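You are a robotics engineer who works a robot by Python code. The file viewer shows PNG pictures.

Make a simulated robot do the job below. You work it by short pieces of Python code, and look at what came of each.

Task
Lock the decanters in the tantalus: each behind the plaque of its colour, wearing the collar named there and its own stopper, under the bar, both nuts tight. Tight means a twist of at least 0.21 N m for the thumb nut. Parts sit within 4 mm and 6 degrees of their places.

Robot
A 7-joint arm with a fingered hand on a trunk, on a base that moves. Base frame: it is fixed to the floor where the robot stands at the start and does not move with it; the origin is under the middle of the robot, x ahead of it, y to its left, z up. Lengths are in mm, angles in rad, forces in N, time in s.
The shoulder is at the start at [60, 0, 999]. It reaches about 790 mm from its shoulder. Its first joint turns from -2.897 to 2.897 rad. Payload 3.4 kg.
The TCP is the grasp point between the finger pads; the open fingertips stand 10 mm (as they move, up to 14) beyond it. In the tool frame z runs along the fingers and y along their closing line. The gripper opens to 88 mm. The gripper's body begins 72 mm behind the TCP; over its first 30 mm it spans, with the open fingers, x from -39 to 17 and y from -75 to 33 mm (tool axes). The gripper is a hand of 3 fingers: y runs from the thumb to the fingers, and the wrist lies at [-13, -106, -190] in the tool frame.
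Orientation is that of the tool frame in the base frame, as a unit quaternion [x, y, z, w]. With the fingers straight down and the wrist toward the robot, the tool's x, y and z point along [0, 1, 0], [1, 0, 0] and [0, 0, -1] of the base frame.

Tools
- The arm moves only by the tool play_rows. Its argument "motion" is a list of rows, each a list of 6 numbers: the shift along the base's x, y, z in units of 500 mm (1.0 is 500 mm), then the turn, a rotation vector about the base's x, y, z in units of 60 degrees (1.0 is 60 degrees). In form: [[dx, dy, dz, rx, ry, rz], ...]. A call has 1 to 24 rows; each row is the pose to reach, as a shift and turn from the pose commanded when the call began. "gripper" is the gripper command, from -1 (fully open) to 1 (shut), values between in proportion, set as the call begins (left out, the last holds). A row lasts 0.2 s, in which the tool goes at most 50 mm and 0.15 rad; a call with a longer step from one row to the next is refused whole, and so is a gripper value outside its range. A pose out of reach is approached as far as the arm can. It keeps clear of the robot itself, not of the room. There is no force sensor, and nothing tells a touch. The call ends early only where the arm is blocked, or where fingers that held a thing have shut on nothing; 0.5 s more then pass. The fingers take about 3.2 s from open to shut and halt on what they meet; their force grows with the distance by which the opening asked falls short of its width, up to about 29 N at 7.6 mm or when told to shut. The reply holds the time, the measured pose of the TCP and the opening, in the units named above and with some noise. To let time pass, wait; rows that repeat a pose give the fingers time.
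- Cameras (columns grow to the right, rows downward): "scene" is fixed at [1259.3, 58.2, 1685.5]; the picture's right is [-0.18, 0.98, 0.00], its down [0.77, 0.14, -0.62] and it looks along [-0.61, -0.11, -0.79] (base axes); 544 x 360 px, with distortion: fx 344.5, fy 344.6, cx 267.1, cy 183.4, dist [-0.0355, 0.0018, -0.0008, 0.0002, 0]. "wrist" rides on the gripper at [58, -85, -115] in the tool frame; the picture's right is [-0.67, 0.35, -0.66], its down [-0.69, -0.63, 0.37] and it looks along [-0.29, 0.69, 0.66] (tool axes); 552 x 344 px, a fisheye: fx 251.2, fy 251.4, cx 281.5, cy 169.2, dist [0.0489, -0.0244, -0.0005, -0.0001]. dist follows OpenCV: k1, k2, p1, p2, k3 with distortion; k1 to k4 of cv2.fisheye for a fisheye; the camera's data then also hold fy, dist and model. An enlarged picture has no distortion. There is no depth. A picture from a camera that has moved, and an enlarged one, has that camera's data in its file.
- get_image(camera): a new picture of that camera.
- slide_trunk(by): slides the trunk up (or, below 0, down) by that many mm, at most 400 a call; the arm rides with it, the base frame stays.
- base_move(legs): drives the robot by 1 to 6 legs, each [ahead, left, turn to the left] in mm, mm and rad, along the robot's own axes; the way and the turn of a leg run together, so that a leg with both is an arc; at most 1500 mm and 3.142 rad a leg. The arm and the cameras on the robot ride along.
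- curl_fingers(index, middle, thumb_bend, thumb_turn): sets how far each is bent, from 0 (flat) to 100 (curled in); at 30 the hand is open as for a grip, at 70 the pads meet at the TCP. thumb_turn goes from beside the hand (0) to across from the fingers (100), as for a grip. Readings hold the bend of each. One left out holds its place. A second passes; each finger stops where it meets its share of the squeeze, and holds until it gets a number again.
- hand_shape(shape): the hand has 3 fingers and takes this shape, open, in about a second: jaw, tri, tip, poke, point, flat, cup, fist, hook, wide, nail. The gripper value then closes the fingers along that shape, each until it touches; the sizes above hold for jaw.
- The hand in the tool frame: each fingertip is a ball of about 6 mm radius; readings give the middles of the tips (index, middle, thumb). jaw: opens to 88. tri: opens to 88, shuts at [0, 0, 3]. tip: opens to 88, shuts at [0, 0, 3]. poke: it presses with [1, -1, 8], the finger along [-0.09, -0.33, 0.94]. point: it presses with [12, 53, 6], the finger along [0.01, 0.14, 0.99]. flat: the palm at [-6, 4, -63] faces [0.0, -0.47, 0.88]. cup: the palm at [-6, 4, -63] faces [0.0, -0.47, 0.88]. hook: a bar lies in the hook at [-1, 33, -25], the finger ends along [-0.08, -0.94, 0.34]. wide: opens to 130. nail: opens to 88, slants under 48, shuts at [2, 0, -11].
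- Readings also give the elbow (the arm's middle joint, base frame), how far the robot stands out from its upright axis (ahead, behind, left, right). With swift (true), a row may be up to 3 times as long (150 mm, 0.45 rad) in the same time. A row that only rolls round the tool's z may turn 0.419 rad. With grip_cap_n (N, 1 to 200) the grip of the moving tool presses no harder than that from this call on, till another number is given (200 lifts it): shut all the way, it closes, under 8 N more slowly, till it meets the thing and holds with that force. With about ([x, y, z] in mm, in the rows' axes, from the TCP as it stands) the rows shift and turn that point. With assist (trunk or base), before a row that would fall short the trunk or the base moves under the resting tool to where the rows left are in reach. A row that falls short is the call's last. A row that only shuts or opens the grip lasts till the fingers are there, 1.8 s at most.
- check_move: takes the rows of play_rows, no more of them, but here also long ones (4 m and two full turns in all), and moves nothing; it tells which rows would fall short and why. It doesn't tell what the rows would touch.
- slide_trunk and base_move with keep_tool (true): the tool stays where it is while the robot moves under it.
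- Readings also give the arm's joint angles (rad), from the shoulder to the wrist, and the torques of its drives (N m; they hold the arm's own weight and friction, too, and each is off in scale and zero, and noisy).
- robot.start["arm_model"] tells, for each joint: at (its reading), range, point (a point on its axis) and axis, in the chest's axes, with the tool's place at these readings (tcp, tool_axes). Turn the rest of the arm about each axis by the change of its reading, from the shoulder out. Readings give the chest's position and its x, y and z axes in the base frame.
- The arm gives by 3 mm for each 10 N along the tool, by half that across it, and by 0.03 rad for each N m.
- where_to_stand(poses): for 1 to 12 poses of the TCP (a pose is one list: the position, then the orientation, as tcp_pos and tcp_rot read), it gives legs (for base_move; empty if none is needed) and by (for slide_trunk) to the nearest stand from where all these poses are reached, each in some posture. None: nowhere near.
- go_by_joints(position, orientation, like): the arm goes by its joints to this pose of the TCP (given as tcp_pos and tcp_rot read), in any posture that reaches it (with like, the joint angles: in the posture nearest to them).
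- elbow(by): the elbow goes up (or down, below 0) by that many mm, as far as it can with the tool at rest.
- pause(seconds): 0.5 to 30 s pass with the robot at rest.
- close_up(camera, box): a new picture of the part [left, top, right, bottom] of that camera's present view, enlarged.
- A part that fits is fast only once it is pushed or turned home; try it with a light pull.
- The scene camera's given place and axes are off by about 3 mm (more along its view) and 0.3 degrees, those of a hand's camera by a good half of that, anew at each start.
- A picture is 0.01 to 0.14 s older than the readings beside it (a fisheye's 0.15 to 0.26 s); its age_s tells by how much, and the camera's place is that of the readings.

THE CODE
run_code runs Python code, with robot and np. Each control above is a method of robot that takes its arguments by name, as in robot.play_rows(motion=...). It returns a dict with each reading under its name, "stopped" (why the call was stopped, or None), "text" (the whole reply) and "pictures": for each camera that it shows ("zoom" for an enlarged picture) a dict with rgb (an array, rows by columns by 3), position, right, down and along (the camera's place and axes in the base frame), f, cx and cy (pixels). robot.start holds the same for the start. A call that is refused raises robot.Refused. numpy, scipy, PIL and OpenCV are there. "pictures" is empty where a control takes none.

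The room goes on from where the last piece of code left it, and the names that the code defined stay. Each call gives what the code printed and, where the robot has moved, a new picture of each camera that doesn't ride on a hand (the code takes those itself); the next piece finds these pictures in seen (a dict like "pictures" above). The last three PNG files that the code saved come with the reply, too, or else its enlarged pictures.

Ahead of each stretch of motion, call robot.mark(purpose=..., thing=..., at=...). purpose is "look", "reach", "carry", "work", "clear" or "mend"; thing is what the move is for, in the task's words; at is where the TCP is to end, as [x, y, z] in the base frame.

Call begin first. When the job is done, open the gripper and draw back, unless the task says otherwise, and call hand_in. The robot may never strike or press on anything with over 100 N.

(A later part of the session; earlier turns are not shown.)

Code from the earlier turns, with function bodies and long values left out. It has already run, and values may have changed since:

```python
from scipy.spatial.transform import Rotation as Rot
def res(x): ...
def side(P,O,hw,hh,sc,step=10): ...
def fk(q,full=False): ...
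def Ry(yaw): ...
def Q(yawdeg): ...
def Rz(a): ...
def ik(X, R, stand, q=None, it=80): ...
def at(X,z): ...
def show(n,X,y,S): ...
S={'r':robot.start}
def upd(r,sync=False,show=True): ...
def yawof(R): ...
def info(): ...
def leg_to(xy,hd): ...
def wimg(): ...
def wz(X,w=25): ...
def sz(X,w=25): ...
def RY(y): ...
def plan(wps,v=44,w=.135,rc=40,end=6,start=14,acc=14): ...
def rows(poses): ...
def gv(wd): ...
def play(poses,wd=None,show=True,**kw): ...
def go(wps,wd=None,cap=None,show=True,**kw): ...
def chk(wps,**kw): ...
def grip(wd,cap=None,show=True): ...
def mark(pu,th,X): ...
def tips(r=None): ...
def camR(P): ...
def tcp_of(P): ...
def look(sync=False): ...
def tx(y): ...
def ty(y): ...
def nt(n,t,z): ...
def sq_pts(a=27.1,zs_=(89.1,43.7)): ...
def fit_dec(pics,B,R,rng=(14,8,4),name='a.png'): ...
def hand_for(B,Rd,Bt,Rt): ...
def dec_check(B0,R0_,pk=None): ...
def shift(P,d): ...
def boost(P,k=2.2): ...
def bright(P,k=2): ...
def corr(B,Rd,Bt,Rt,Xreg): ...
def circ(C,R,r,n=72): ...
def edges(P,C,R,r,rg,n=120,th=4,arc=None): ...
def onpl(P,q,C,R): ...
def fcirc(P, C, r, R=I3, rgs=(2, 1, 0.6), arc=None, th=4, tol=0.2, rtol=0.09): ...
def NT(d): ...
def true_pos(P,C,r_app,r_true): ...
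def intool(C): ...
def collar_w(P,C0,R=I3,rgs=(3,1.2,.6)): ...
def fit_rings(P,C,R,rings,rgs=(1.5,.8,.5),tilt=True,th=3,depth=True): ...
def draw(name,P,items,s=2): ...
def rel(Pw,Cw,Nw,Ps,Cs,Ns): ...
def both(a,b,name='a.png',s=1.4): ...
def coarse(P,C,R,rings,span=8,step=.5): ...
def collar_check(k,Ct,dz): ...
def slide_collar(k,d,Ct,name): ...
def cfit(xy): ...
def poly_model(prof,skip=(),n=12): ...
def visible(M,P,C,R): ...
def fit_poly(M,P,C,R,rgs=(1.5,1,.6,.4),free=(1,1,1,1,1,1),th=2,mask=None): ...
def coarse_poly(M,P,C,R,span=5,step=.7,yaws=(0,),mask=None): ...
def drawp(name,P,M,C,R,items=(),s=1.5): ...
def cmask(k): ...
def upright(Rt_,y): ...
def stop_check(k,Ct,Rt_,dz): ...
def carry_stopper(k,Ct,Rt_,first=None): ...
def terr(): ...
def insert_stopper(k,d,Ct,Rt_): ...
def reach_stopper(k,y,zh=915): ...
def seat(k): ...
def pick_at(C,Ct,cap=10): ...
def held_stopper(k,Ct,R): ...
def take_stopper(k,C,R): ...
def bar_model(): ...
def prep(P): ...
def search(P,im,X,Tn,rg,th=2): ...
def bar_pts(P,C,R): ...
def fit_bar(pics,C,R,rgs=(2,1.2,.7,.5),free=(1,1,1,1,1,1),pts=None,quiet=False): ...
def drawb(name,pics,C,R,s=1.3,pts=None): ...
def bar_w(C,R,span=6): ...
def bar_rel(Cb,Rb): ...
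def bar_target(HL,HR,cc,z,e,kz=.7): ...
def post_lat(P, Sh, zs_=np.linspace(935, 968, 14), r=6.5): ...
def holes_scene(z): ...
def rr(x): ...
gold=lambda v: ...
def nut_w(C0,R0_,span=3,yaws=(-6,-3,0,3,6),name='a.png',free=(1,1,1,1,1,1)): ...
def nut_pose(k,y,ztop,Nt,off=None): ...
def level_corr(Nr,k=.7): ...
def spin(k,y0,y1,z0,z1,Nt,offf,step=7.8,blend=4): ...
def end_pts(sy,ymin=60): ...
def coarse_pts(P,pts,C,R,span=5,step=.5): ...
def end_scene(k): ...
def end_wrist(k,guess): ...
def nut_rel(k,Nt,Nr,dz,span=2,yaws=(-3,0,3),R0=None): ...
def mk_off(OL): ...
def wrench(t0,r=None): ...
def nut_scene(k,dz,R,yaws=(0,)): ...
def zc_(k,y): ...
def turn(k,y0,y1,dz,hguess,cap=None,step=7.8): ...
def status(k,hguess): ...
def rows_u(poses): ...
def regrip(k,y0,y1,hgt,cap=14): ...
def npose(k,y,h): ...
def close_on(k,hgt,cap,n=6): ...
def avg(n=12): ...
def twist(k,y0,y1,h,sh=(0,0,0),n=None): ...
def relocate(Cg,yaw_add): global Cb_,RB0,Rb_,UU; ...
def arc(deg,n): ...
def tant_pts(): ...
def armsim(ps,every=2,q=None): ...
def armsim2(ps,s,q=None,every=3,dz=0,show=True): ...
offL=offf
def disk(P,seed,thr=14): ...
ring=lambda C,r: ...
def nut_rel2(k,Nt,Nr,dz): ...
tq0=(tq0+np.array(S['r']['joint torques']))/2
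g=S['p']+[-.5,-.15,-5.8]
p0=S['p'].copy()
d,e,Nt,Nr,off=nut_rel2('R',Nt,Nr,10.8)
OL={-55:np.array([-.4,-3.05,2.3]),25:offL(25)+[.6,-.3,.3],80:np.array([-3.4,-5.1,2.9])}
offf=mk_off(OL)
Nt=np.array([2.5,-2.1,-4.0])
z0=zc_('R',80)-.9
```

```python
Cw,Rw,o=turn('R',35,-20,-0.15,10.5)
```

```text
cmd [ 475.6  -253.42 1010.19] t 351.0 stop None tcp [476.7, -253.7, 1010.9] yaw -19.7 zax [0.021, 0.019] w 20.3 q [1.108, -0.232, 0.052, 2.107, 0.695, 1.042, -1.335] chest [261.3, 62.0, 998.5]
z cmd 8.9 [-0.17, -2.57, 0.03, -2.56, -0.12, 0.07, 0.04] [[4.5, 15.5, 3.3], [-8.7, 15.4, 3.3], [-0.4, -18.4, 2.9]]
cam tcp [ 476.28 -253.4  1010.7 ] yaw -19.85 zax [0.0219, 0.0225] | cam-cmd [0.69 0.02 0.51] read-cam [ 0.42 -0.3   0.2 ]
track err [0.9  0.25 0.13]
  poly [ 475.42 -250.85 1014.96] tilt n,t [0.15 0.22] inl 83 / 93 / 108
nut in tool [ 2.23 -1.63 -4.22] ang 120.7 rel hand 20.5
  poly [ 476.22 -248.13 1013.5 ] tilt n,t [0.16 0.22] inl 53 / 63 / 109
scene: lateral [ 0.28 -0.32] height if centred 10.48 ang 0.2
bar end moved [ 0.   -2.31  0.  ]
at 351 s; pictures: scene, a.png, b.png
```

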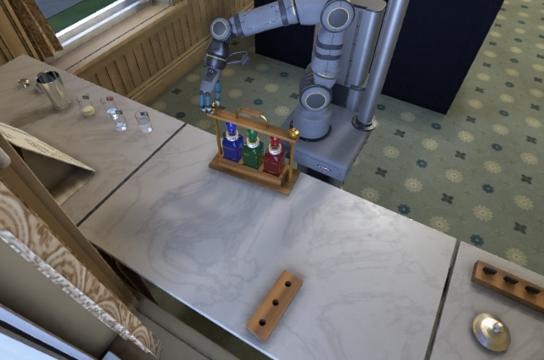

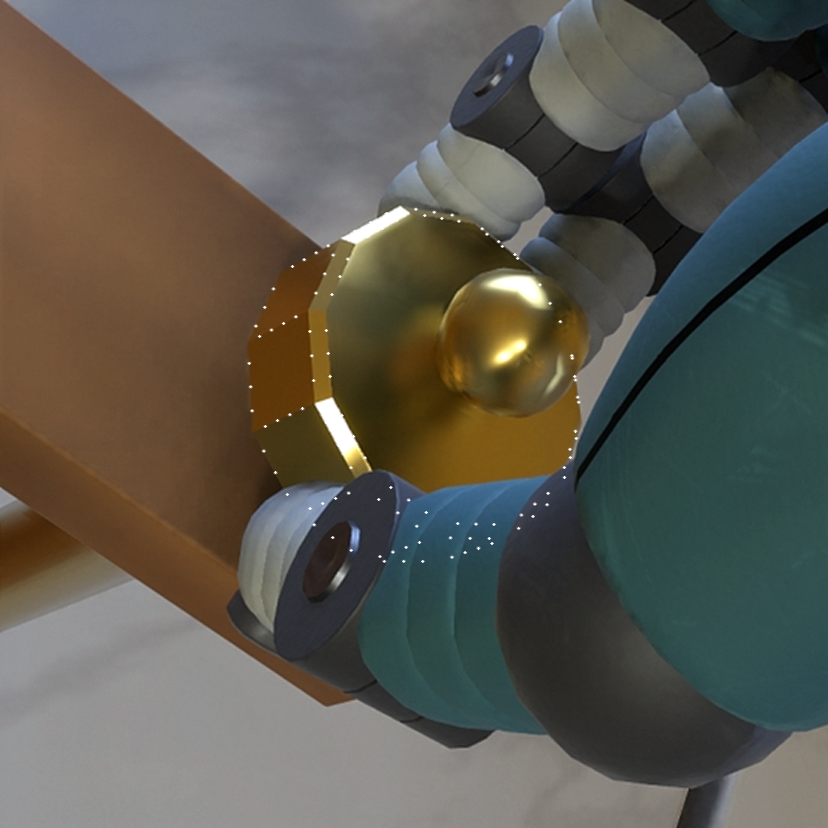

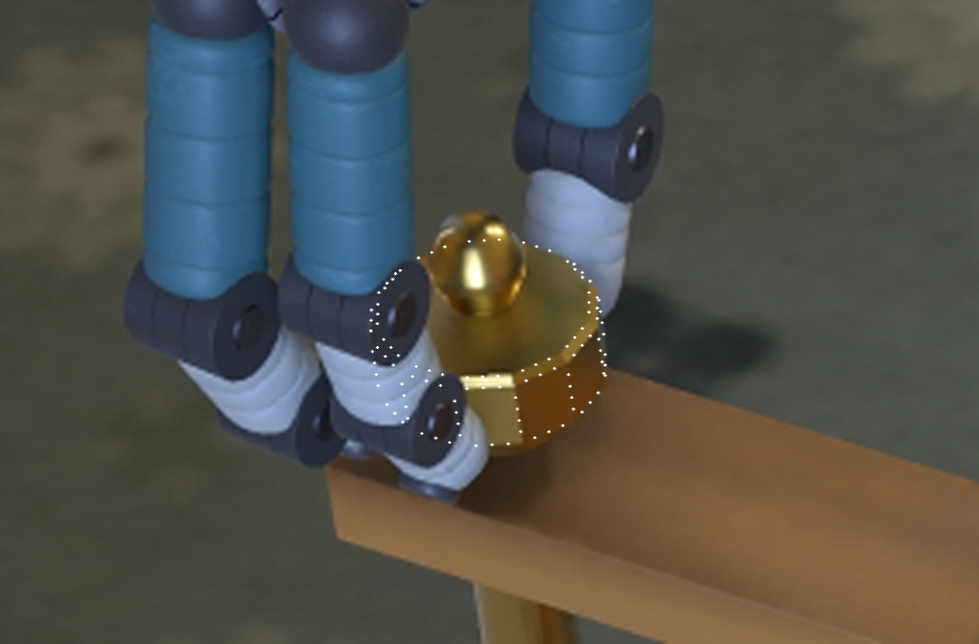

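```python
Cw,Rw,o=turn('R',-20,-130,0.0,10.1);print(NT(S['r']['elbow']))
q=armsim2([npose('R',y,9) for y in range(-140,-211,-10)],0,None,1)
print(robot.check_move(motion=rows_u(spin('R',-130,-200,9,9,Nt,offf)))['text'])
```

```text
cmd [ 473.51 -253.74 1010.17] t 354.7 stop None tcp [475.0, -253.0, 1012.1] yaw -130.0 zax [0.014, -0.026] w 20.3 q [2.08, -0.908, 1.119, 2.059, 0.319, 1.112, 0.88] chest [262.4, 61.3, 998.5]
z cmd 8.9 [-0.04, 2.96, -3.97, -2.24, -0.2, -0.02, 0.07] [[5.0, 16.0, 3.9], [-8.7, 15.4, 3.3], [-1.2, -19.4, 2.2]]
cam tcp [ 475.12 -252.79 1010.65] yaw -129.98 zax [0.0148, -0.0243] | cam-cmd [1.62 0.96 0.48] read-cam [-0.12 -0.21  1.45]
track err [1.14 1.39 0.85]
  poly [ 478.53 -252.18 1015.4 ] tilt n,t [-0.38 -0.33] inl 90 / 100 / 115
nut in tool [ 2.35 -2.62 -4.71] ang 11.7 rel hand 21.7
  poly [ 476.3  -248.13 1013.1 ] tilt n,t [-0.39 -0.33] inl 56 / 63 / 109
scene: lateral [ 0.29 -0.34] height if centred 10.02 ang 11.4
bar end moved [-0.28  0.18  0.  ]
[ 409.24  301.1  1172.8 ]
yaw -140 [ 2.18 -0.94  1.18  1.98  0.31  1.24  1.  ] elb [ 431.  293. 1162.] up 160 fore 156 0.0
yaw -150 [ 2.28 -0.98  1.22  1.91  0.32  1.36  1.13] elb [ 449.  283. 1153.] up 147 fore 153 0.0
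yaw -160 [ 2.37 -1.01  1.26  1.84  0.34  1.48  1.25] elb [ 465.  272. 1145.] up 133 fore 145 0.0
yaw -170 [ 2.46 -1.04  1.29  1.76  0.36  1.59  1.37] elb [ 480.  257. 1138.] up 119 fore 134 0.0
yaw -180 [ 2.55 -1.07  1.32  1.69  0.38  1.71  1.49] elb [ 492.  242. 1132.] up 106 fore 122 0.0
yaw  170 [ 2.64 -1.09  1.33  1.62  0.41  1.82  1.6 ] elb [ 502.  225. 1127.] up 94 fore 111 0.0
yaw  160 [ 2.72 -1.1   1.35  1.56  0.44  1.93  1.72] elb [ 511.  208. 1122.] up 85 fore 101 0.0
yaw  150 [ 2.78 -1.04  1.42  1.51  0.43  2.01  1.9 ] elb [ 508.  191. 1134.] up 94 fore 110 0.0
every row is in reach
fingertips at the last pose, as now bent (base frame): [[457.0, -252.0, 1007.0], [463.0, -239.0, 1008.0], [492.0, -258.0, 1009.0]]
at 355 s; pictures: scene, a.png, b.png
```

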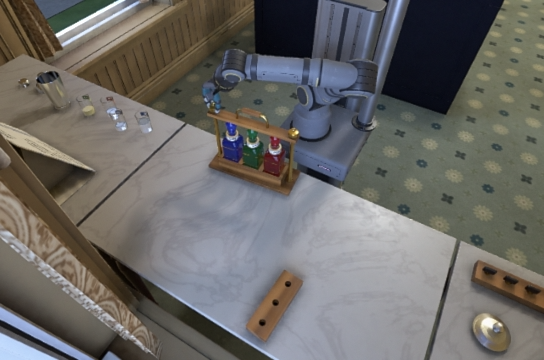

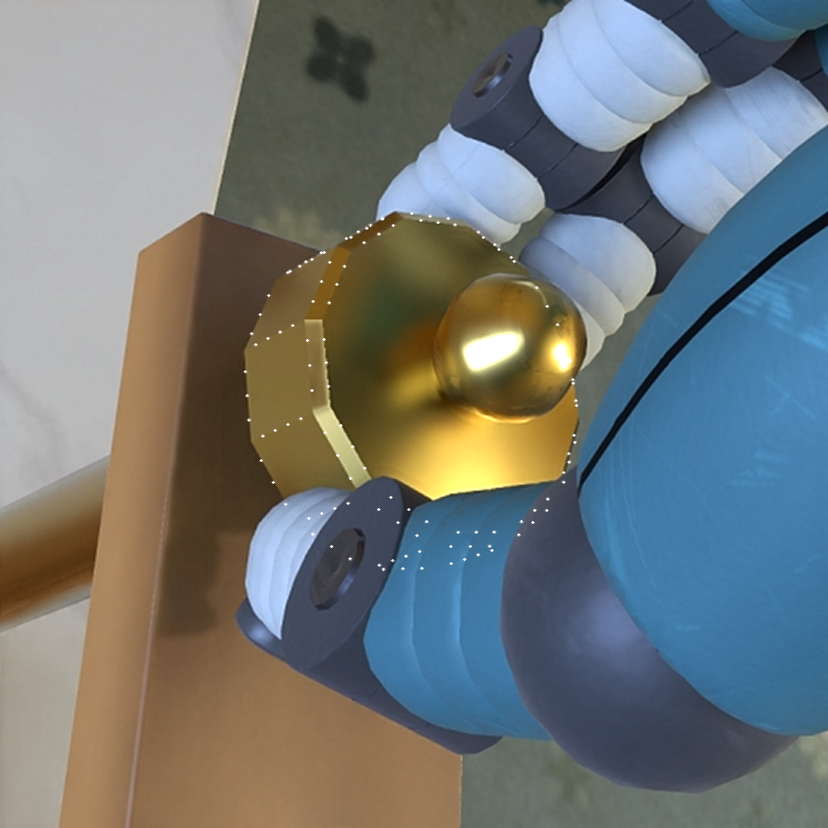

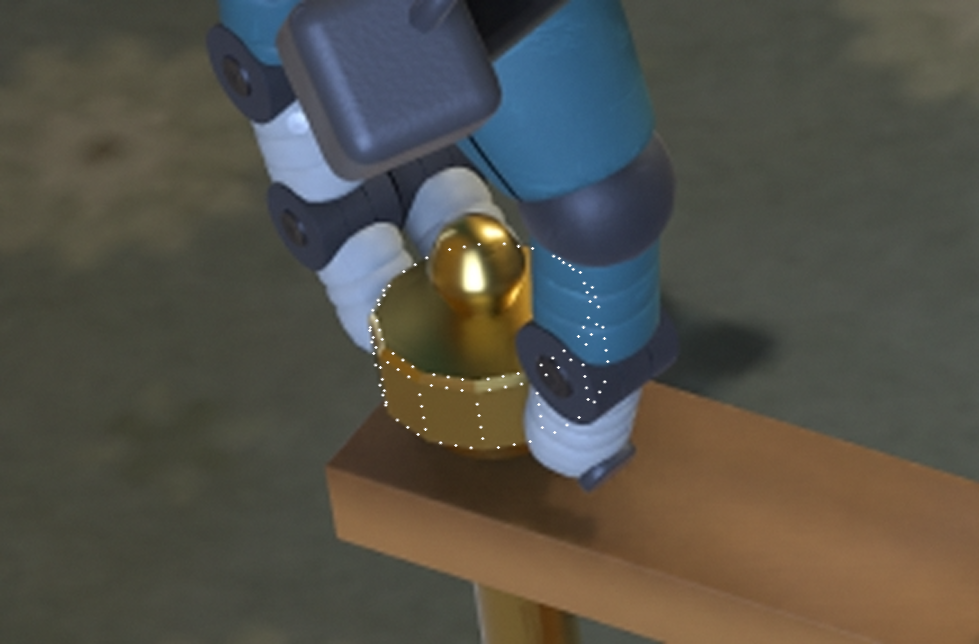

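```python
OL[-130]=offf(-130)+[.8,.5,.2];offf=mk_off(OL)
Cw,Rw,o=turn('R',-130,-175,0.1,9.9);print(NT(S['r']['elbow']))
ang=lambda R:np.degrees(np.arctan2(R.as_matrix()[1,0],R.as_matrix()[0,0]))
assert abs(intool(Cw)[0]-2)<2 and o[2]<10.1
LC=Rot.identity();Nt=np.array([2.2,-2.5,-2.7])
def y_for(Rw,hi=82): y=(ang(Rw)-16)%30;y+=30*np.floor((hi+3-y)/30);return float(min(y,hi))
y1=y_for(Rw);print('y1',y1)
mark('work','right thumb nut',S['p'])
Cw,Rw,o=regrip('R',-175,y1,9.9,14);Nr=S['XR'].inv()*Rw
print(S['r']['joint torques'],S['r']['fingertips'])
```

```text
cmd [ 473.98 -252.42 1010.27] t 356.5 stop None tcp [474.1, -253.2, 1011.9] yaw -174.7 zax [-0.009, -0.03] w 20.0 q [2.492, -1.066, 1.295, 1.73, 0.368, 1.639, 1.443] chest [262.5, 60.9, 998.5]
z cmd 8.8 [-0.4, 4.97, -4.45, -1.36, -0.09, 0.34, 0.01] [[5.0, 16.0, 3.9], [-8.7, 15.4, 3.3], [0.0, -19.9, 3.5]]
cam tcp [ 474.64 -251.34 1009.92] yaw -174.76 zax [-0.0068, -0.0288] | cam-cmd [ 0.66  1.09 -0.36] read-cam [-0.54 -1.86  1.98]
track err [0.3  0.18 0.33]
  poly [ 477.21 -253.74 1014.55] tilt n,t [-0.07  0.16] inl 86 / 102 / 115
nut in tool [ 2.76 -2.3  -4.58] ang -34.1 rel hand 20.7
  poly [ 476.26 -248.14 1012.9 ] tilt n,t [-0.07  0.16] inl 41 / 53 / 112
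scene: lateral [ 0.29 -0.34] height if centred 9.86 ang 25.6
bar end moved [-0.22  0.22  0.  ]
[ 486.31  257.37 1131.3 ]
y1 69.91698692903458
cam tcp [ 477.53 -250.89 1012.92] yaw 70.22 zax [0.0, -0.0013] | cam-cmd [ 2.07  0.04 -0.08] read-cam [0.47 0.09 1.58]
track err [2.15 0.97 0.37]
  poly [ 473.46 -251.97 1015.34] tilt n,t [-0.07  0.16] inl 92 / 100 / 111
before closing [ 3.46 -2.39 -2.42]
[ 0.26  0.65 -0.06]
cmd [ 475.67 -250.42 1012.95] t 367.8 stop None tcp [478.4, -251.2, 1014.4] yaw 70.2 zax [0.0, 0.002] w 18.2 q [0.963, 0.297, 0.08, 1.494, 0.387, 1.854, -2.436] chest [262.0, 63.3, 998.8]
cam tcp [ 478.28 -251.01 1013.28] yaw 70.18 zax [-0.0007, 0.0008] | cam-cmd [ 2.61 -0.6   0.33] read-cam [ 0.12 -0.19  1.12]
track err [2.73 0.33 0.5 ]
  poly [ 474.02 -253.4  1015.1 ] tilt n,t [0.1  0.17] inl 74 / 79 / 111
nut in tool [ 3.2  -3.7  -1.82] ang -154.3 rel hand 15.5
  poly [ 476.19 -248.22 1012.9 ] tilt n,t [0.1  0.17] inl 65 / 72 / 112
scene: lateral [ 0.33 -0.38] height if centred 9.93 ang 25.5
bar end moved [-0.29  0.18  0.  ]
[-0.38, -6.35, 0.2, -3.42, 0.13, 0.28, 0.02] [[5.2, 14.6, 3.8], [-9.1, 12.7, 3.2], [0.6, -20.0, 2.6]]
at 368 s; pictures: scene, a.png, b.png
```

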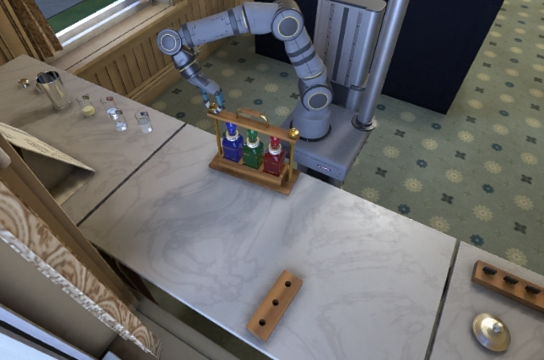

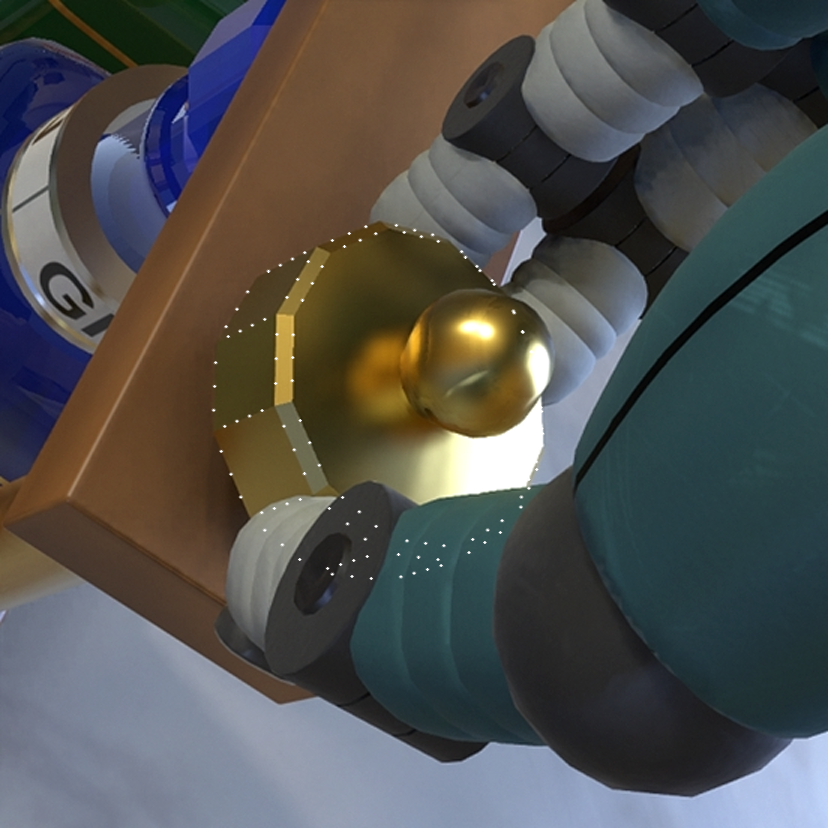

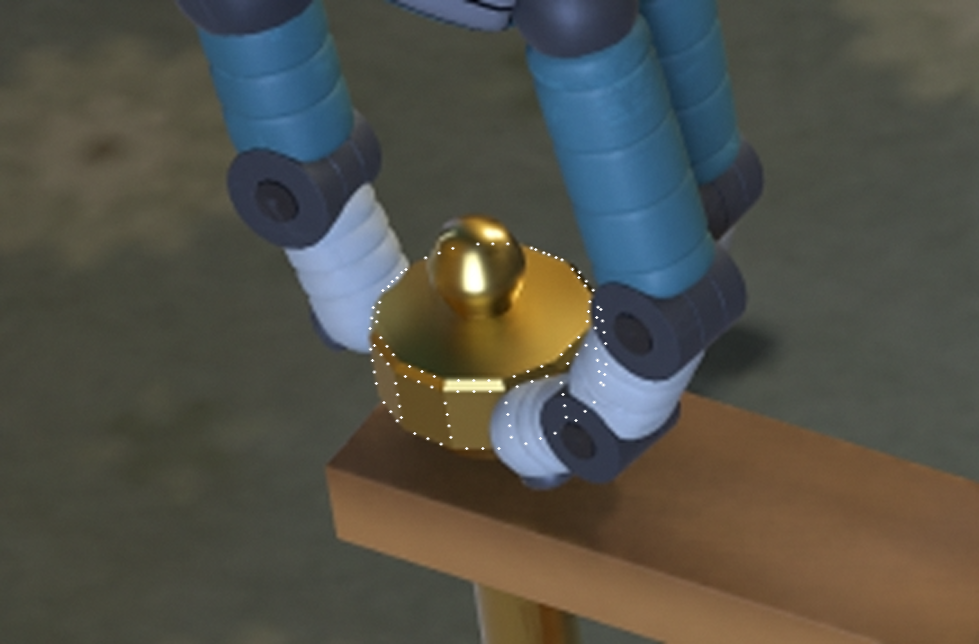

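```python
bias=np.array([1.2,.1,.2]);S['p']=S['p']+bias;OL={y:v+bias for y,v in OL.items()};offf=mk_off(OL)
CUM=251.6;y0=y1
def relh(): return (ang(Rw)-yawof(S['XR']))%30
r0=relh()
Cw,Rw,o=turn('R',y0,-55,-0.6,9.45)
assert abs(intool(Cw)[0]-2)<2 and abs(relh()-16)<7
Cw,Rw,o=turn('R',-55,-175,-0.42,9.05);print(NT(S['r']['elbow']))
CUM+=y0+175-(relh()-r0);print('CUM',CUM)
```

```text
cmd [ 476.48 -254.01 1012.05] t 372.0 stop None tcp [476.8, -255.3, 1012.9] yaw -55.1 zax [0.003, 0.003] w 17.7 q [1.237, -0.442, 0.302, 2.251, 0.473, 0.738, -0.56] chest [262.1, 63.4, 998.7]
z cmd 9.3 [-0.14, -1.58, -0.49, -2.63, -0.09, 0.2, 0.03] [[5.2, 14.6, 3.8], [-9.8, 11.7, 3.5], [0.4, -20.5, 1.4]]
cam tcp [ 476.04 -254.31 1011.49] yaw -55.21 zax [0.0036, 0.004] | cam-cmd [-0.44 -0.3  -0.57] read-cam [ 0.76 -0.99  1.41]
track err [ 0.29 -0.74 -0.22]
  poly [ 476.56 -249.84 1014.07] tilt n,t [ 0.05 -0.19] inl 83 / 86 / 111
nut in tool [ 2.99 -3.38 -2.57] ang 82.8 rel hand 18.0
  poly [ 476.21 -248.15 1012.45] tilt n,t [ 0.05 -0.19] inl 75 / 86 / 112
scene: lateral [ 0.28 -0.33] height if centred 9.44 ang 22.2
bar end moved [-0.09 -1.83  0.  ]
cmd [ 474.85 -252.57 1011.83] t 375.9 stop None tcp [473.7, -251.6, 1012.0] yaw -175.1 zax [-0.004, -0.004] w 17.5 q [2.503, -1.018, 1.326, 1.71, 0.332, 1.649, 1.463] chest [262.0, 63.0, 998.7]
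z cmd 8.8 [-0.2, 4.96, -4.66, -2.31, 0.14, -0.31, 0.14] [[6.0, 14.0, 4.4], [-9.4, 12.7, 3.1], [0.4, -20.5, 1.4]]
cam tcp [ 473.63 -250.89 1012.29] yaw -175.07 zax [-0.0033, -0.0041] | cam-cmd [-1.22  1.68  0.46] read-cam [ 0.07 -0.71 -0.29]
track err [-1.56  0.88 -0.22]
  poly [ 477.55 -253.87 1014.9 ] tilt n,t [-0.5   0.01] inl 85 / 97 / 118
nut in tool [ 3.31 -3.64 -2.61] ang -34.5 rel hand 20.6
  poly [ 476.2  -248.11 1012.05] tilt n,t [-0.5   0.02] inl 45 / 51 / 112
scene: lateral [ 0.26 -0.3 ] height if centred 9.04 ang 24.9
bar end moved [-0.02 -2.18  0.  ]
[ 482.82  246.9  1143.5 ]
CUM 491.41464751379164
at 376 s; pictures: scene, a.png, b.png
```

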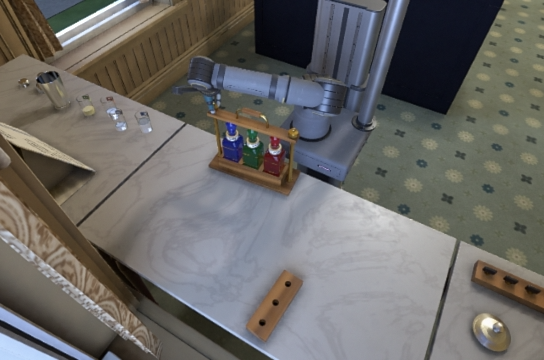

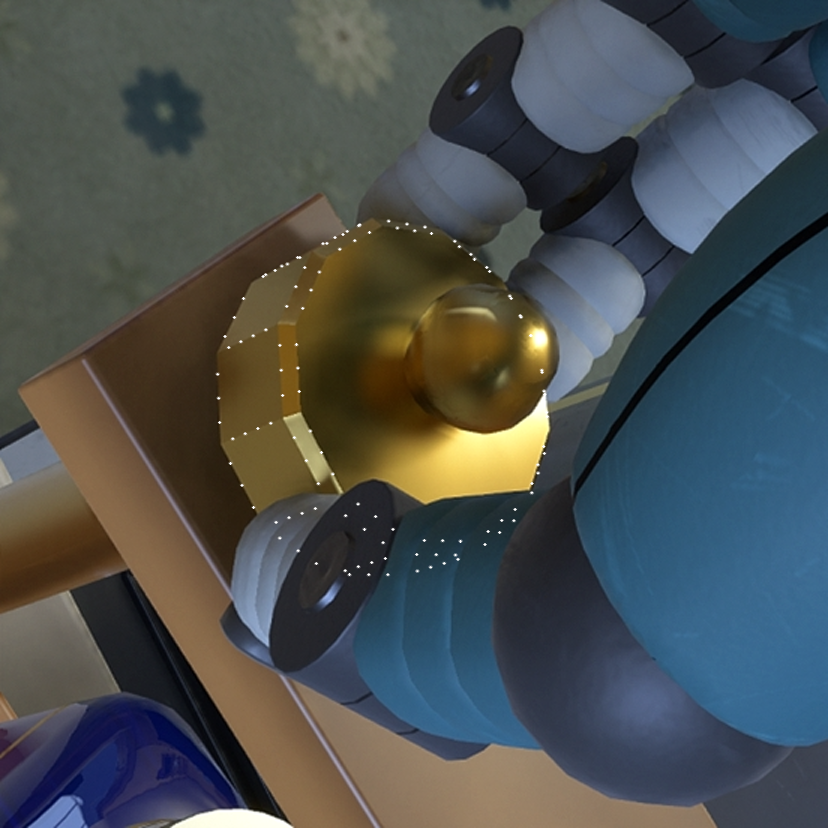

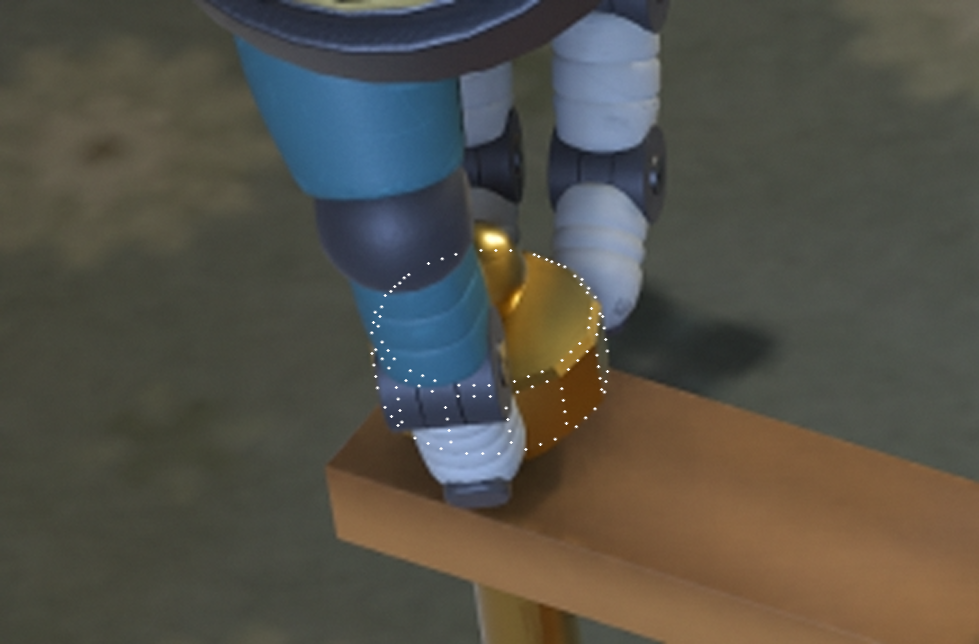

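```python
def stroke(h):
    global Cw,Rw,o,Nr,CUM
    y0=y_for(Rw);print('y0',y0);mark('work','right thumb nut',S['p'])
    Cw,Rw,o=regrip('R',-175,y0,h,14);Nr=S['XR'].inv()*Rw;r0=relh()
    assert abs(intool(Cw)[0]-2.2)<1.6 and abs(r0-16)<5
    dz=h-.45-zc_('R',y0)
    Cw,Rw,o=turn('R',y0,-55,float(np.clip(dz,-.9,0)),h-.43)
    assert abs(intool(Cw)[0]-2)<2 and abs(relh()-16)<7 and abs(o[0]-.3)<.5
    Cw,Rw,o=turn('R',-55,-175,-0.42,h-.85);print(NT(S['r']['elbow']))
    CUM+=y0+175-(relh()-r0);print('CUM',CUM)
stroke(9.04)
```

```text
y0 69.51056927599973
cam tcp [ 476.29 -251.13 1012.33] yaw 69.44 zax [0.0013, -0.0065] | cam-cmd [-0.38 -0.29  0.  ] read-cam [-0.49 -0.77  0.17]
track err [-0.42 -0.84 -0.4 ]
  poly [ 473.61 -252.72 1014.03] tilt n,t [-0.5   0.01] inl 95 / 101 / 111
before closing [ 1.94 -2.44 -1.69]
[-0.14 -0.43 -1.25]
cmd [ 476.56 -251.19 1011.33] t 386.3 stop None tcp [475.7, -249.9, 1013.4] yaw 69.5 zax [0.002, -0.002] w 20.0 q [0.913, 0.288, 0.009, 1.51, 0.403, 1.847, -2.45] chest [261.5, 61.7, 998.7]
cam tcp [ 475.75 -250.46 1012.1 ] yaw 69.49 zax [0.0015, -0.0055] | cam-cmd [-0.81  0.73  0.77] read-cam [-0.05  0.56  1.3 ]
track err [-1.18  0.82  1.05]
  poly [ 473.52 -252.95 1014.44] tilt n,t [0.09 0.29] inl 78 / 85 / 111
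nut in tool [ 1.2  -3.12 -2.33] ang -154.5 rel hand 16.0
  poly [ 476.23 -248.16 1012.04] tilt n,t [0.09 0.29] inl 68 / 82 / 112
scene: lateral [ 0.3  -0.34] height if centred 9.02 ang 24.9
bar end moved [-0.3   0.16  0.  ]
cmd [ 476.48 -254.01 1010.84] t 390.3 stop None tcp [475.7, -255.2, 1010.6] yaw -55.2 zax [0.004, 0.001] w 19.4 q [1.19, -0.438, 0.269, 2.258, 0.447, 0.723, -0.538] chest [263.4, 62.1, 999.2]
z cmd 8.0 [0.81, -1.48, -1.79, -2.94, -0.52, -0.4, -0.09] [[4.7, 15.4, 4.7], [-10.5, 14.3, 3.2], [-0.1, -18.7, 1.9]]
cam tcp [ 475.88 -254.28 1011.74] yaw -55.21 zax [0.0049, 0.0016] | cam-cmd [-0.59 -0.28  0.9 ] read-cam [-0.18 -0.92 -1.14]
track err [-0.42 -0.92 -0.28]
  poly [ 475.57 -250.92 1014.75] tilt n,t [0.01 0.01] inl 82 / 95 / 111
nut in tool [ 1.67 -2.93 -3.  ] ang 79.3 rel hand 14.5
  poly [ 476.21 -248.15 1011.61] tilt n,t [0.01 0.01] inl 77 / 85 / 112
scene: lateral [ 0.29 -0.33] height if centred 8.60 ang 18.7
bar end moved [-0.27  0.06  0.  ]
cmd [ 474.85 -252.57 1010.62] t 394.2 stop None tcp [475.8, -252.8, 1011.1] yaw -174.7 zax [0.0, -0.006] w 18.6 q [2.487, -0.97, 1.354, 1.716, 0.297, 1.627, 1.499] chest [263.3, 61.6, 999.7]
z cmd 7.6 [-0.45, 4.71, -4.68, -2.12, -0.04, 0.22, 0.05] [[6.9, 14.3, 4.2], [-8.7, 14.1, 4.0], [0.5, -19.5, 3.3]]
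cam tcp [ 473.77 -252.41 1010.09] yaw -174.79 zax [0.0017, -0.0049] | cam-cmd [-1.08  0.15 -0.53] read-cam [ 2.03 -0.39  1.01]
track err [ 0.12  0.06 -0.42]
  poly [ 476.5  -253.97 1012.25] tilt n,t [ 0.01 -0.08] inl 88 / 96 / 111
nut in tool [ 1.81 -2.58 -2.14] ang -38.2 rel hand 16.6
  poly [ 476.22 -248.15 1011.19] tilt n,t [ 0.01 -0.08] inl 48 / 53 / 112
scene: lateral [ 0.29 -0.33] height if centred 8.17 ang 21.1
bar end moved [-0.24  0.18  0.  ]
[ 475.02  247.63 1152.9 ]
CUM 735.3557287148622
at 394 s; pictures: scene, a.png, b.png
```

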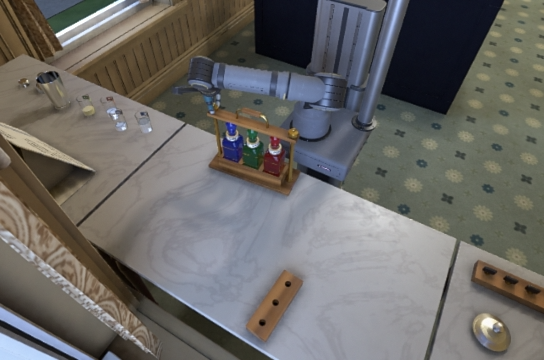

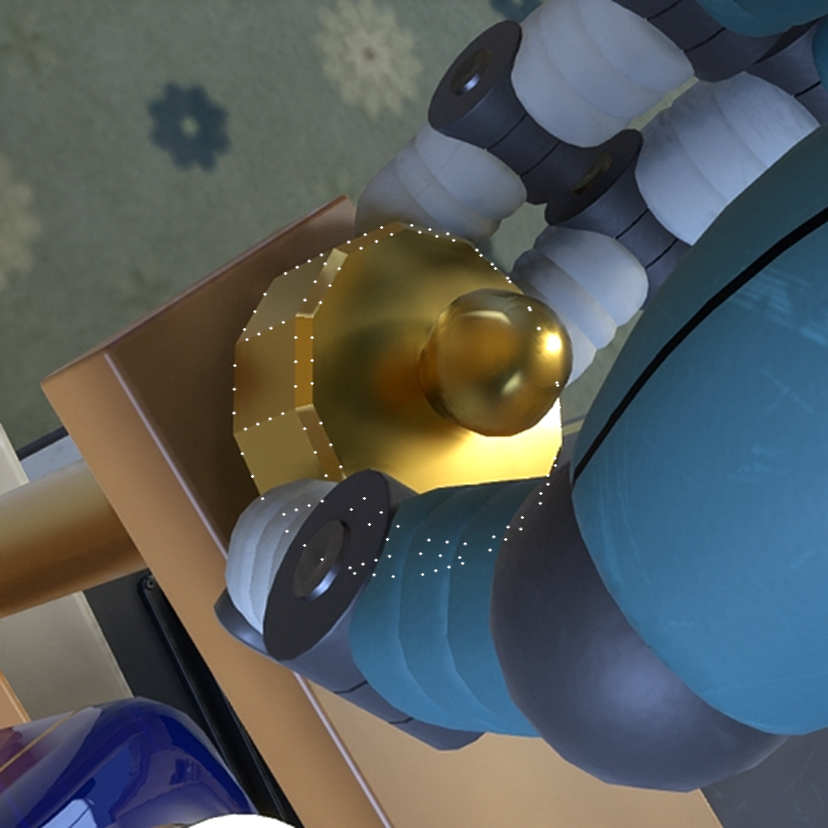

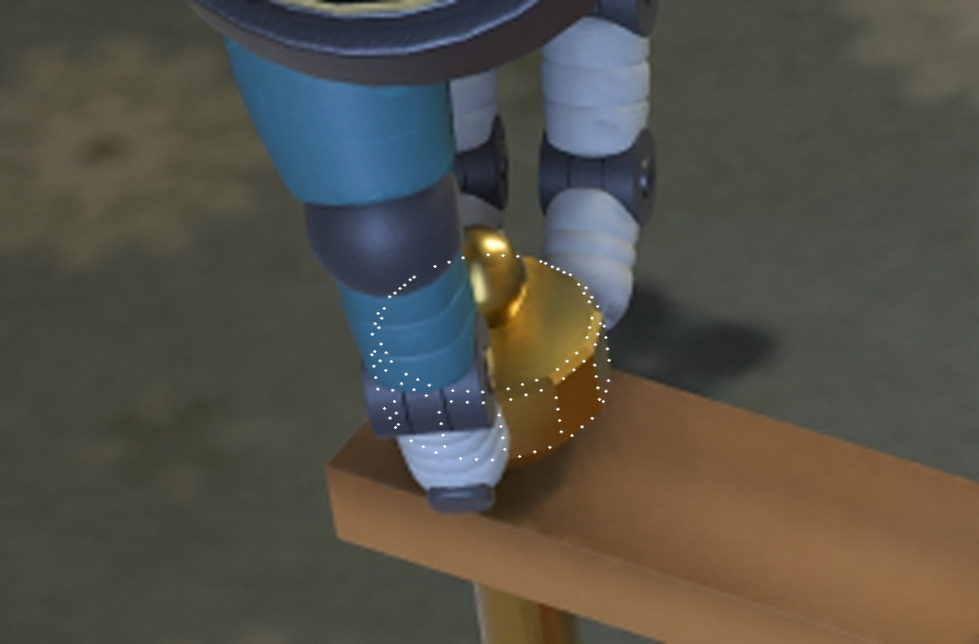

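```python
stroke(8.17)
```

```text
y0 65.77727281582565
cam tcp [ 476.11 -252.02 1010.94] yaw 65.65 zax [0.0003, -0.0036] | cam-cmd [-0.64 -1.1  -0.48] read-cam [0.89 0.02 1.16]
track err [ 0.24 -0.97 -0.29]
  poly [ 472.76 -253.15 1012.21] tilt n,t [ 0.02 -0.08] inl 102 / 113 / 111
before closing [ 2.58 -2.42 -1.26]
[-0.38 -0.36 -1.61]
cmd [ 476.44 -251.21 1010.13] t 404.7 stop None tcp [476.8, -252.5, 1010.8] yaw 65.7 zax [-0.0, -0.002] w 19.4 q [0.869, 0.279, -0.061, 1.529, 0.44, 1.824, -2.416] chest [260.6, 62.1, 999.1]
cam tcp [ 476.81 -251.96 1010.1 ] yaw 65.61 zax [-0.0007, -0.0027] | cam-cmd [ 0.37 -0.75 -0.04] read-cam [-0.01 -0.54  0.7 ]
track err [ 0.67 -0.8  -0.12]
  poly [ 474.08 -253.3  1013.53] tilt n,t [0.17 0.07] inl 74 / 87 / 108
nut in tool [ 1.93 -2.36 -3.43] ang -158.8 rel hand 15.6
  poly [ 476.15 -248.23 1011.17] tilt n,t [0.17 0.07] inl 60 / 72 / 112
scene: lateral [ 0.32 -0.37] height if centred 8.23 ang 20.6
bar end moved [-0.28  0.09  0.  ]
cmd [ 476.48 -254.01 1009.68] t 408.7 stop None tcp [476.5, -253.9, 1010.5] yaw -54.7 zax [0.006, -0.0] w 18.5 q [1.136, -0.428, 0.223, 2.26, 0.419, 0.712, -0.524] chest [262.0, 63.1, 998.5]
z cmd 6.9 [-0.09, -1.95, -0.35, -3.73, 0.11, -0.36, 0.05] [[4.9, 14.8, 3.7], [-9.1, 14.4, 2.8], [-0.4, -18.9, 2.1]]
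cam tcp [ 475.17 -254.46 1010.23] yaw -54.82 zax [0.0046, 0.0026] | cam-cmd [-1.31 -0.45  0.55] read-cam [1.33 0.56 0.27]
track err [-0.47 -0.19  0.21]
  poly [ 475.36 -250.53 1013.87] tilt n,t [ 0.13 -0.08] inl 86 / 91 / 113
nut in tool [ 2.44 -3.1  -3.63] ang 83.8 rel hand 18.7
  poly [ 476.13 -248.16 1010.74] tilt n,t [ 0.12 -0.08] inl 72 / 83 / 112
scene: lateral [ 0.27 -0.32] height if centred 7.80 ang 23.2
bar end moved [-0.23 -0.54  0.  ]
cmd [ 474.85 -252.57 1009.46] t 412.5 stop None tcp [474.5, -252.3, 1009.2] yaw -174.9 zax [-0.003, -0.003] w 18.4 q [2.482, -0.925, 1.389, 1.714, 0.257, 1.62, 1.543] chest [262.5, 63.0, 998.7]
z cmd 6.5 [-0.27, 4.63, -4.98, -2.45, -0.19, -0.06, 0.1] [[4.9, 14.8, 3.7], [-9.1, 14.4, 2.8], [-1.4, -18.7, 1.4]]
cam tcp [ 474.33 -251.36 1009.91] yaw -175.05 zax [-0.0023, 0.0] | cam-cmd [-0.52  1.21  0.44] read-cam [ 0.17 -0.94 -0.71]
track err [-0.64  0.56 -0.48]
  poly [ 477.19 -253.33 1013.36] tilt n,t [-0.08 -0.15] inl 88 / 102 / 115
nut in tool [ 2.21 -2.68 -3.46] ang -35.6 rel hand 19.4
  poly [ 476.21 -248.17 1010.32] tilt n,t [-0.08 -0.15] inl 41 / 48 / 112
scene: lateral [ 0.3  -0.34] height if centred 7.32 ang 23.7
bar end moved [-0.23  0.17  0.  ]
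[ 466.84  243.77 1159.5 ]
CUM 972.2576279786138
at 413 s; pictures: scene, a.png, b.png
```

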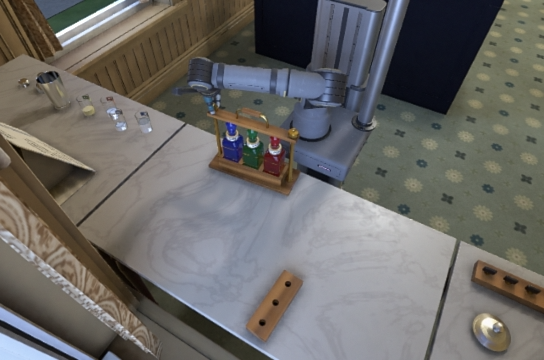

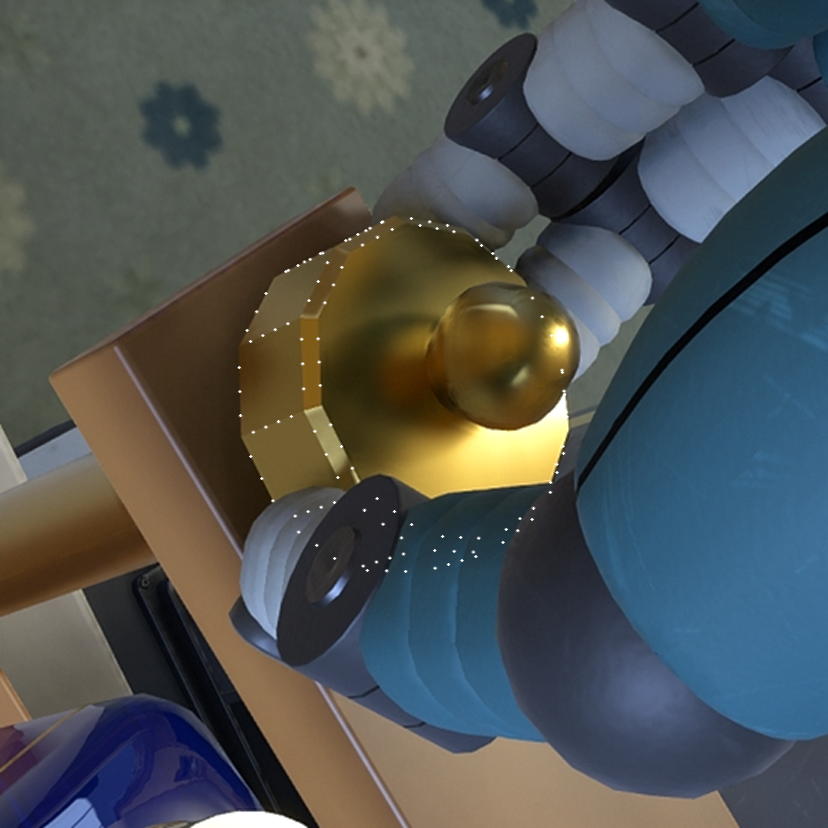

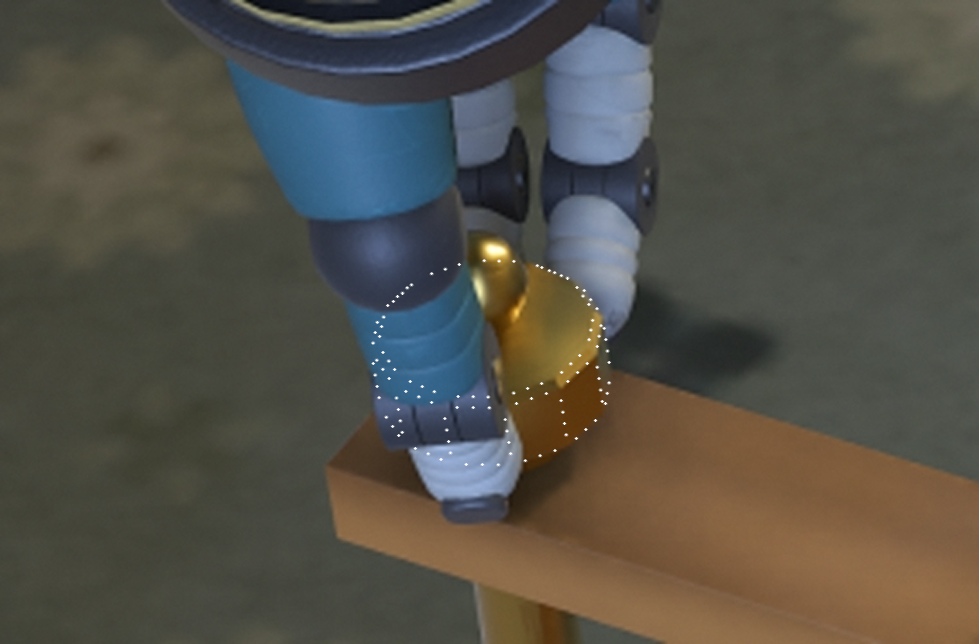

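```python
y0=y_for(Rw);print('y0',y0);mark('work','right thumb nut',S['p']);Nt=np.array([2.4,-2.4,-2.5])
Cw,Rw,o=regrip('R',-175,y0,6.6,14);Nr=S['XR'].inv()*Rw;r0=relh()
assert abs(intool(Cw)[0]-2.2)<1.6 and abs(r0-16)<5
print(zc_('R',y0))
Cw,Rw,o=turn('R',y0,-65,float(np.clip(6.4-zc_('R',y0),-.6,.3)),6.86)
CUM0=CUM;cum=lambda:CUM0+y0-yawof(S['XR'])-((relh()-r0+5)%30-5);print('CUM',cum())
```

```text
y0 68.39966104171474
cam tcp [ 476.67 -250.81 1010.41] yaw 68.74 zax [-0.0016, -0.0042] | cam-cmd [-0.16  0.22  0.33] read-cam [ 0.53 -0.89  0.39]
track err [ 0.21 -0.15  0.07]
  poly [ 473.18 -253.06 1012.99] tilt n,t [-0.07 -0.15] inl 94 / 100 / 111
before closing [ 2.44 -3.37 -2.56]
[-0.3  -1.02  0.1 ]
cmd [ 476.6  -251.85 1010.16] t 423.7 stop None tcp [476.6, -249.8, 1010.9] yaw 68.7 zax [-0.002, -0.002] w 18.8 q [0.873, 0.29, -0.042, 1.511, 0.415, 1.843, -2.445] chest [261.9, 62.6, 998.1]
cam tcp [ 477.33 -251.73 1010.01] yaw 68.64 zax [-0.002, -0.0021] | cam-cmd [ 0.73  0.12 -0.15] read-cam [-0.73  1.93  0.89]
track err [-0.19  1.4  -0.12]
  poly [ 474.7  -252.93 1012.32] tilt n,t [ 0.54 -0.42] inl 75 / 88 / 111
nut in tool [ 2.02 -2.08 -2.3 ] ang -155.0 rel hand 16.4
  poly [ 475.33 -248.58 1009.6 ] tilt n,t [ 0.53 -0.43] inl 54 / 71 / 112
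scene: lateral [ 0.34 -0.39] height if centred 7.37 ang 23.8
bar end moved [-0.3   0.16  0.  ]
6.681026766103853
cmd [ 476.14 -254.08 1009.43] t 428.2 stop None tcp [475.5, -254.2, 1009.4] yaw -64.9 zax [0.002, 0.0] w 19.8 q [1.213, -0.468, 0.34, 2.276, 0.309, 0.681, -0.243] chest [262.1, 63.1, 998.7]
z cmd 6.4 [-0.2, -1.61, -1.05, -3.54, 0.13, -0.3, 0.09] [[4.0, 15.7, 3.8], [-9.1, 13.9, 3.3], [0.9, -19.1, 1.8]]
cam tcp [ 474.66 -253.93 1010.14] yaw -64.96 zax [0.0017, 0.0022] | cam-cmd [-1.49  0.15  0.71] read-cam [ 0.84 -0.27 -0.74]
track err [-0.95 -0.25 -0.23]
  poly [ 475.94 -250.43 1013.51] tilt n,t [ 0.   -0.13] inl 83 / 93 / 118
nut in tool [ 2.65 -2.64 -3.36] ang 74.1 rel hand 19.1
  poly [ 476.13 -248.17 1009.86] tilt n,t [ 0.   -0.13] inl 71 / 78 / 109
scene: lateral [ 0.28 -0.32] height if centred 6.92 ang 13.4
bar end moved [-0.74  5.    0.  ]
CUM 1102.945082720444
at 428 s; pictures: scene, a.png, b.png
```

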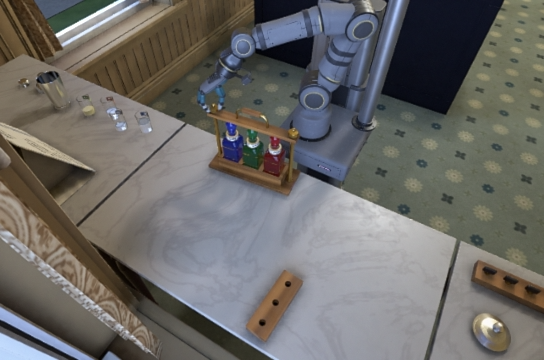

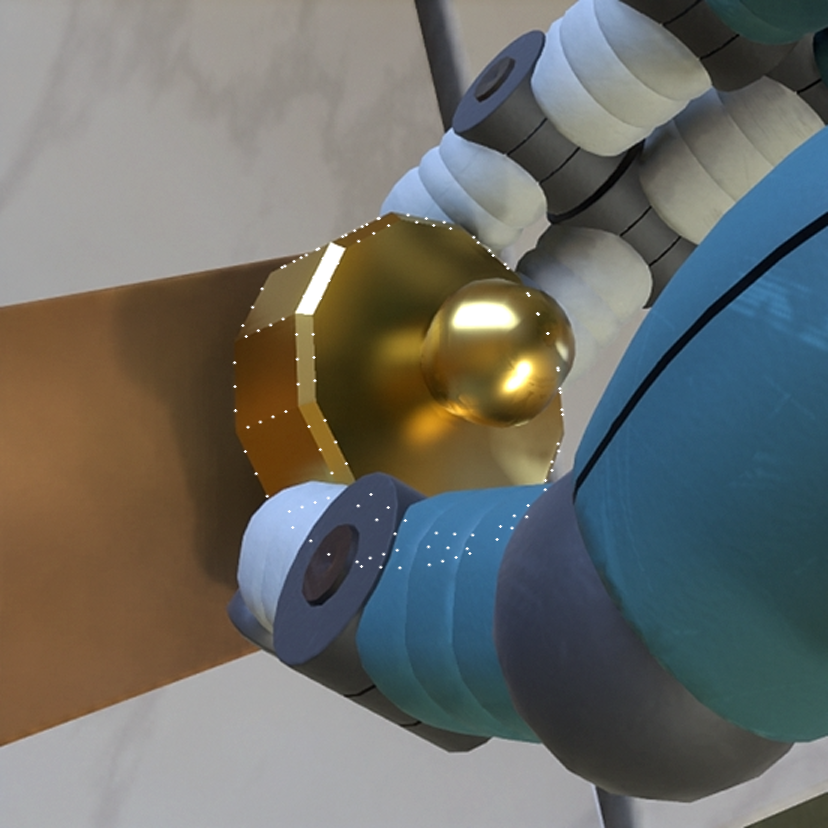

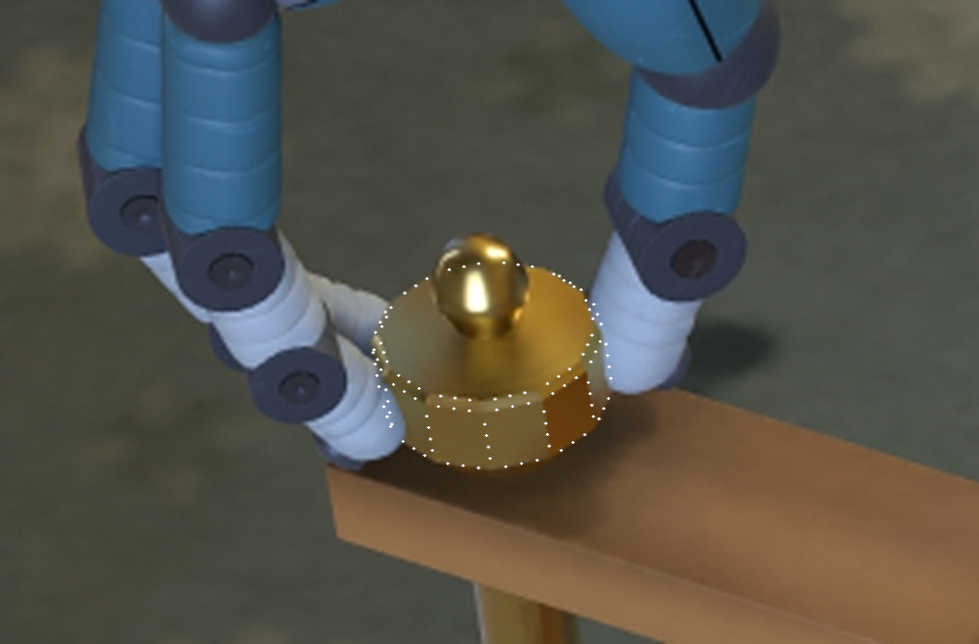

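```python
tq0=np.array(S['r']['joint torques']);yc=-65.
def step(dy,sh=(0,0,0),wd=None,cap=None,n=None):
    global yc,Cw,Rw,o,Nr
    n=n or int(np.ceil(dy/4));X0,_=npose('R',yc,6.4);dx=S['p']-X0;sh=S['R'].apply(sh);ps=[]
    for f in np.linspace(0,1,n+1)[1:]:
        X,R=npose('R',yc-dy*f,6.4);ps.append((X+dx+sh*f,R))
    play(ps,wd,False,**({} if cap is None else {'grip_cap_n':cap}));yc-=dy;r=S['r']
    import io,contextlib
    with contextlib.redirect_stdout(io.StringIO()): Cw,Rw,o=status('R',6.75);e=terr()
    Nr=S['XR'].inv()*Rw
    yl=((yawof(S['XR'])+yawof(Rot.from_quat(r['tcp_rot'])))/2-yc+180)%360-180;W=wrench(tq0)
    print('yaw %.0f cum %.0f rel %.1f yawlag %.2f Mz %.2f F'%(yc,cum(),relh(),yl,W[5]),W[:3].round(1),'tq',r['joint torques'][4:],'w',r['width'],'nut',intool(Cw).round(1),'tips',r['fingertips'],'lat',o.round(2),'e',S['R'].inv().apply(e).round(1))
    return yl,W[5]
yl,mz=step(12,wd=10,cap=200,n=5);rel_free=relh()
for i in range(4):
    if yl>.45 or mz>.18 or (relh()-rel_free+15)%30-15>2.5 or abs(intool(Cw)[0]-2.2)>1.5: break
    yl,mz=step(12)
```

```text
yaw -77 cum 1112 rel 21.8 yawlag 0.19 Mz -0.05 F [-3.  -0.8 -0.5] tq [0.54, -0.32, 0.16] w 16.3 nut [ 2.6 -2.9 -3.3] tips [[5.1, 15.7, 2.2], [-9.4, 12.7, 3.3], [1.0, -18.2, 2.6]] lat [ 0.31 -0.36  6.84] e [-1.5  0.   0.8]
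yaw -89 cum 1125 rel 20.3 yawlag 0.48 Mz 0.06 F [ 2.5 -0.9  0.2] tq [-0.25, 0.16, 0.06] w 16.1 nut [ 2.1 -3.1 -3.5] tips [[1.2, 15.6, 3.3], [-10.9, 12.8, 2.9], [-2.5, -18.5, 2.2]] lat [ 0.31 -0.35  6.85] e [-0.   0.1 -0.1]
at 431 s; pictures: scene, a.png, b.png
```

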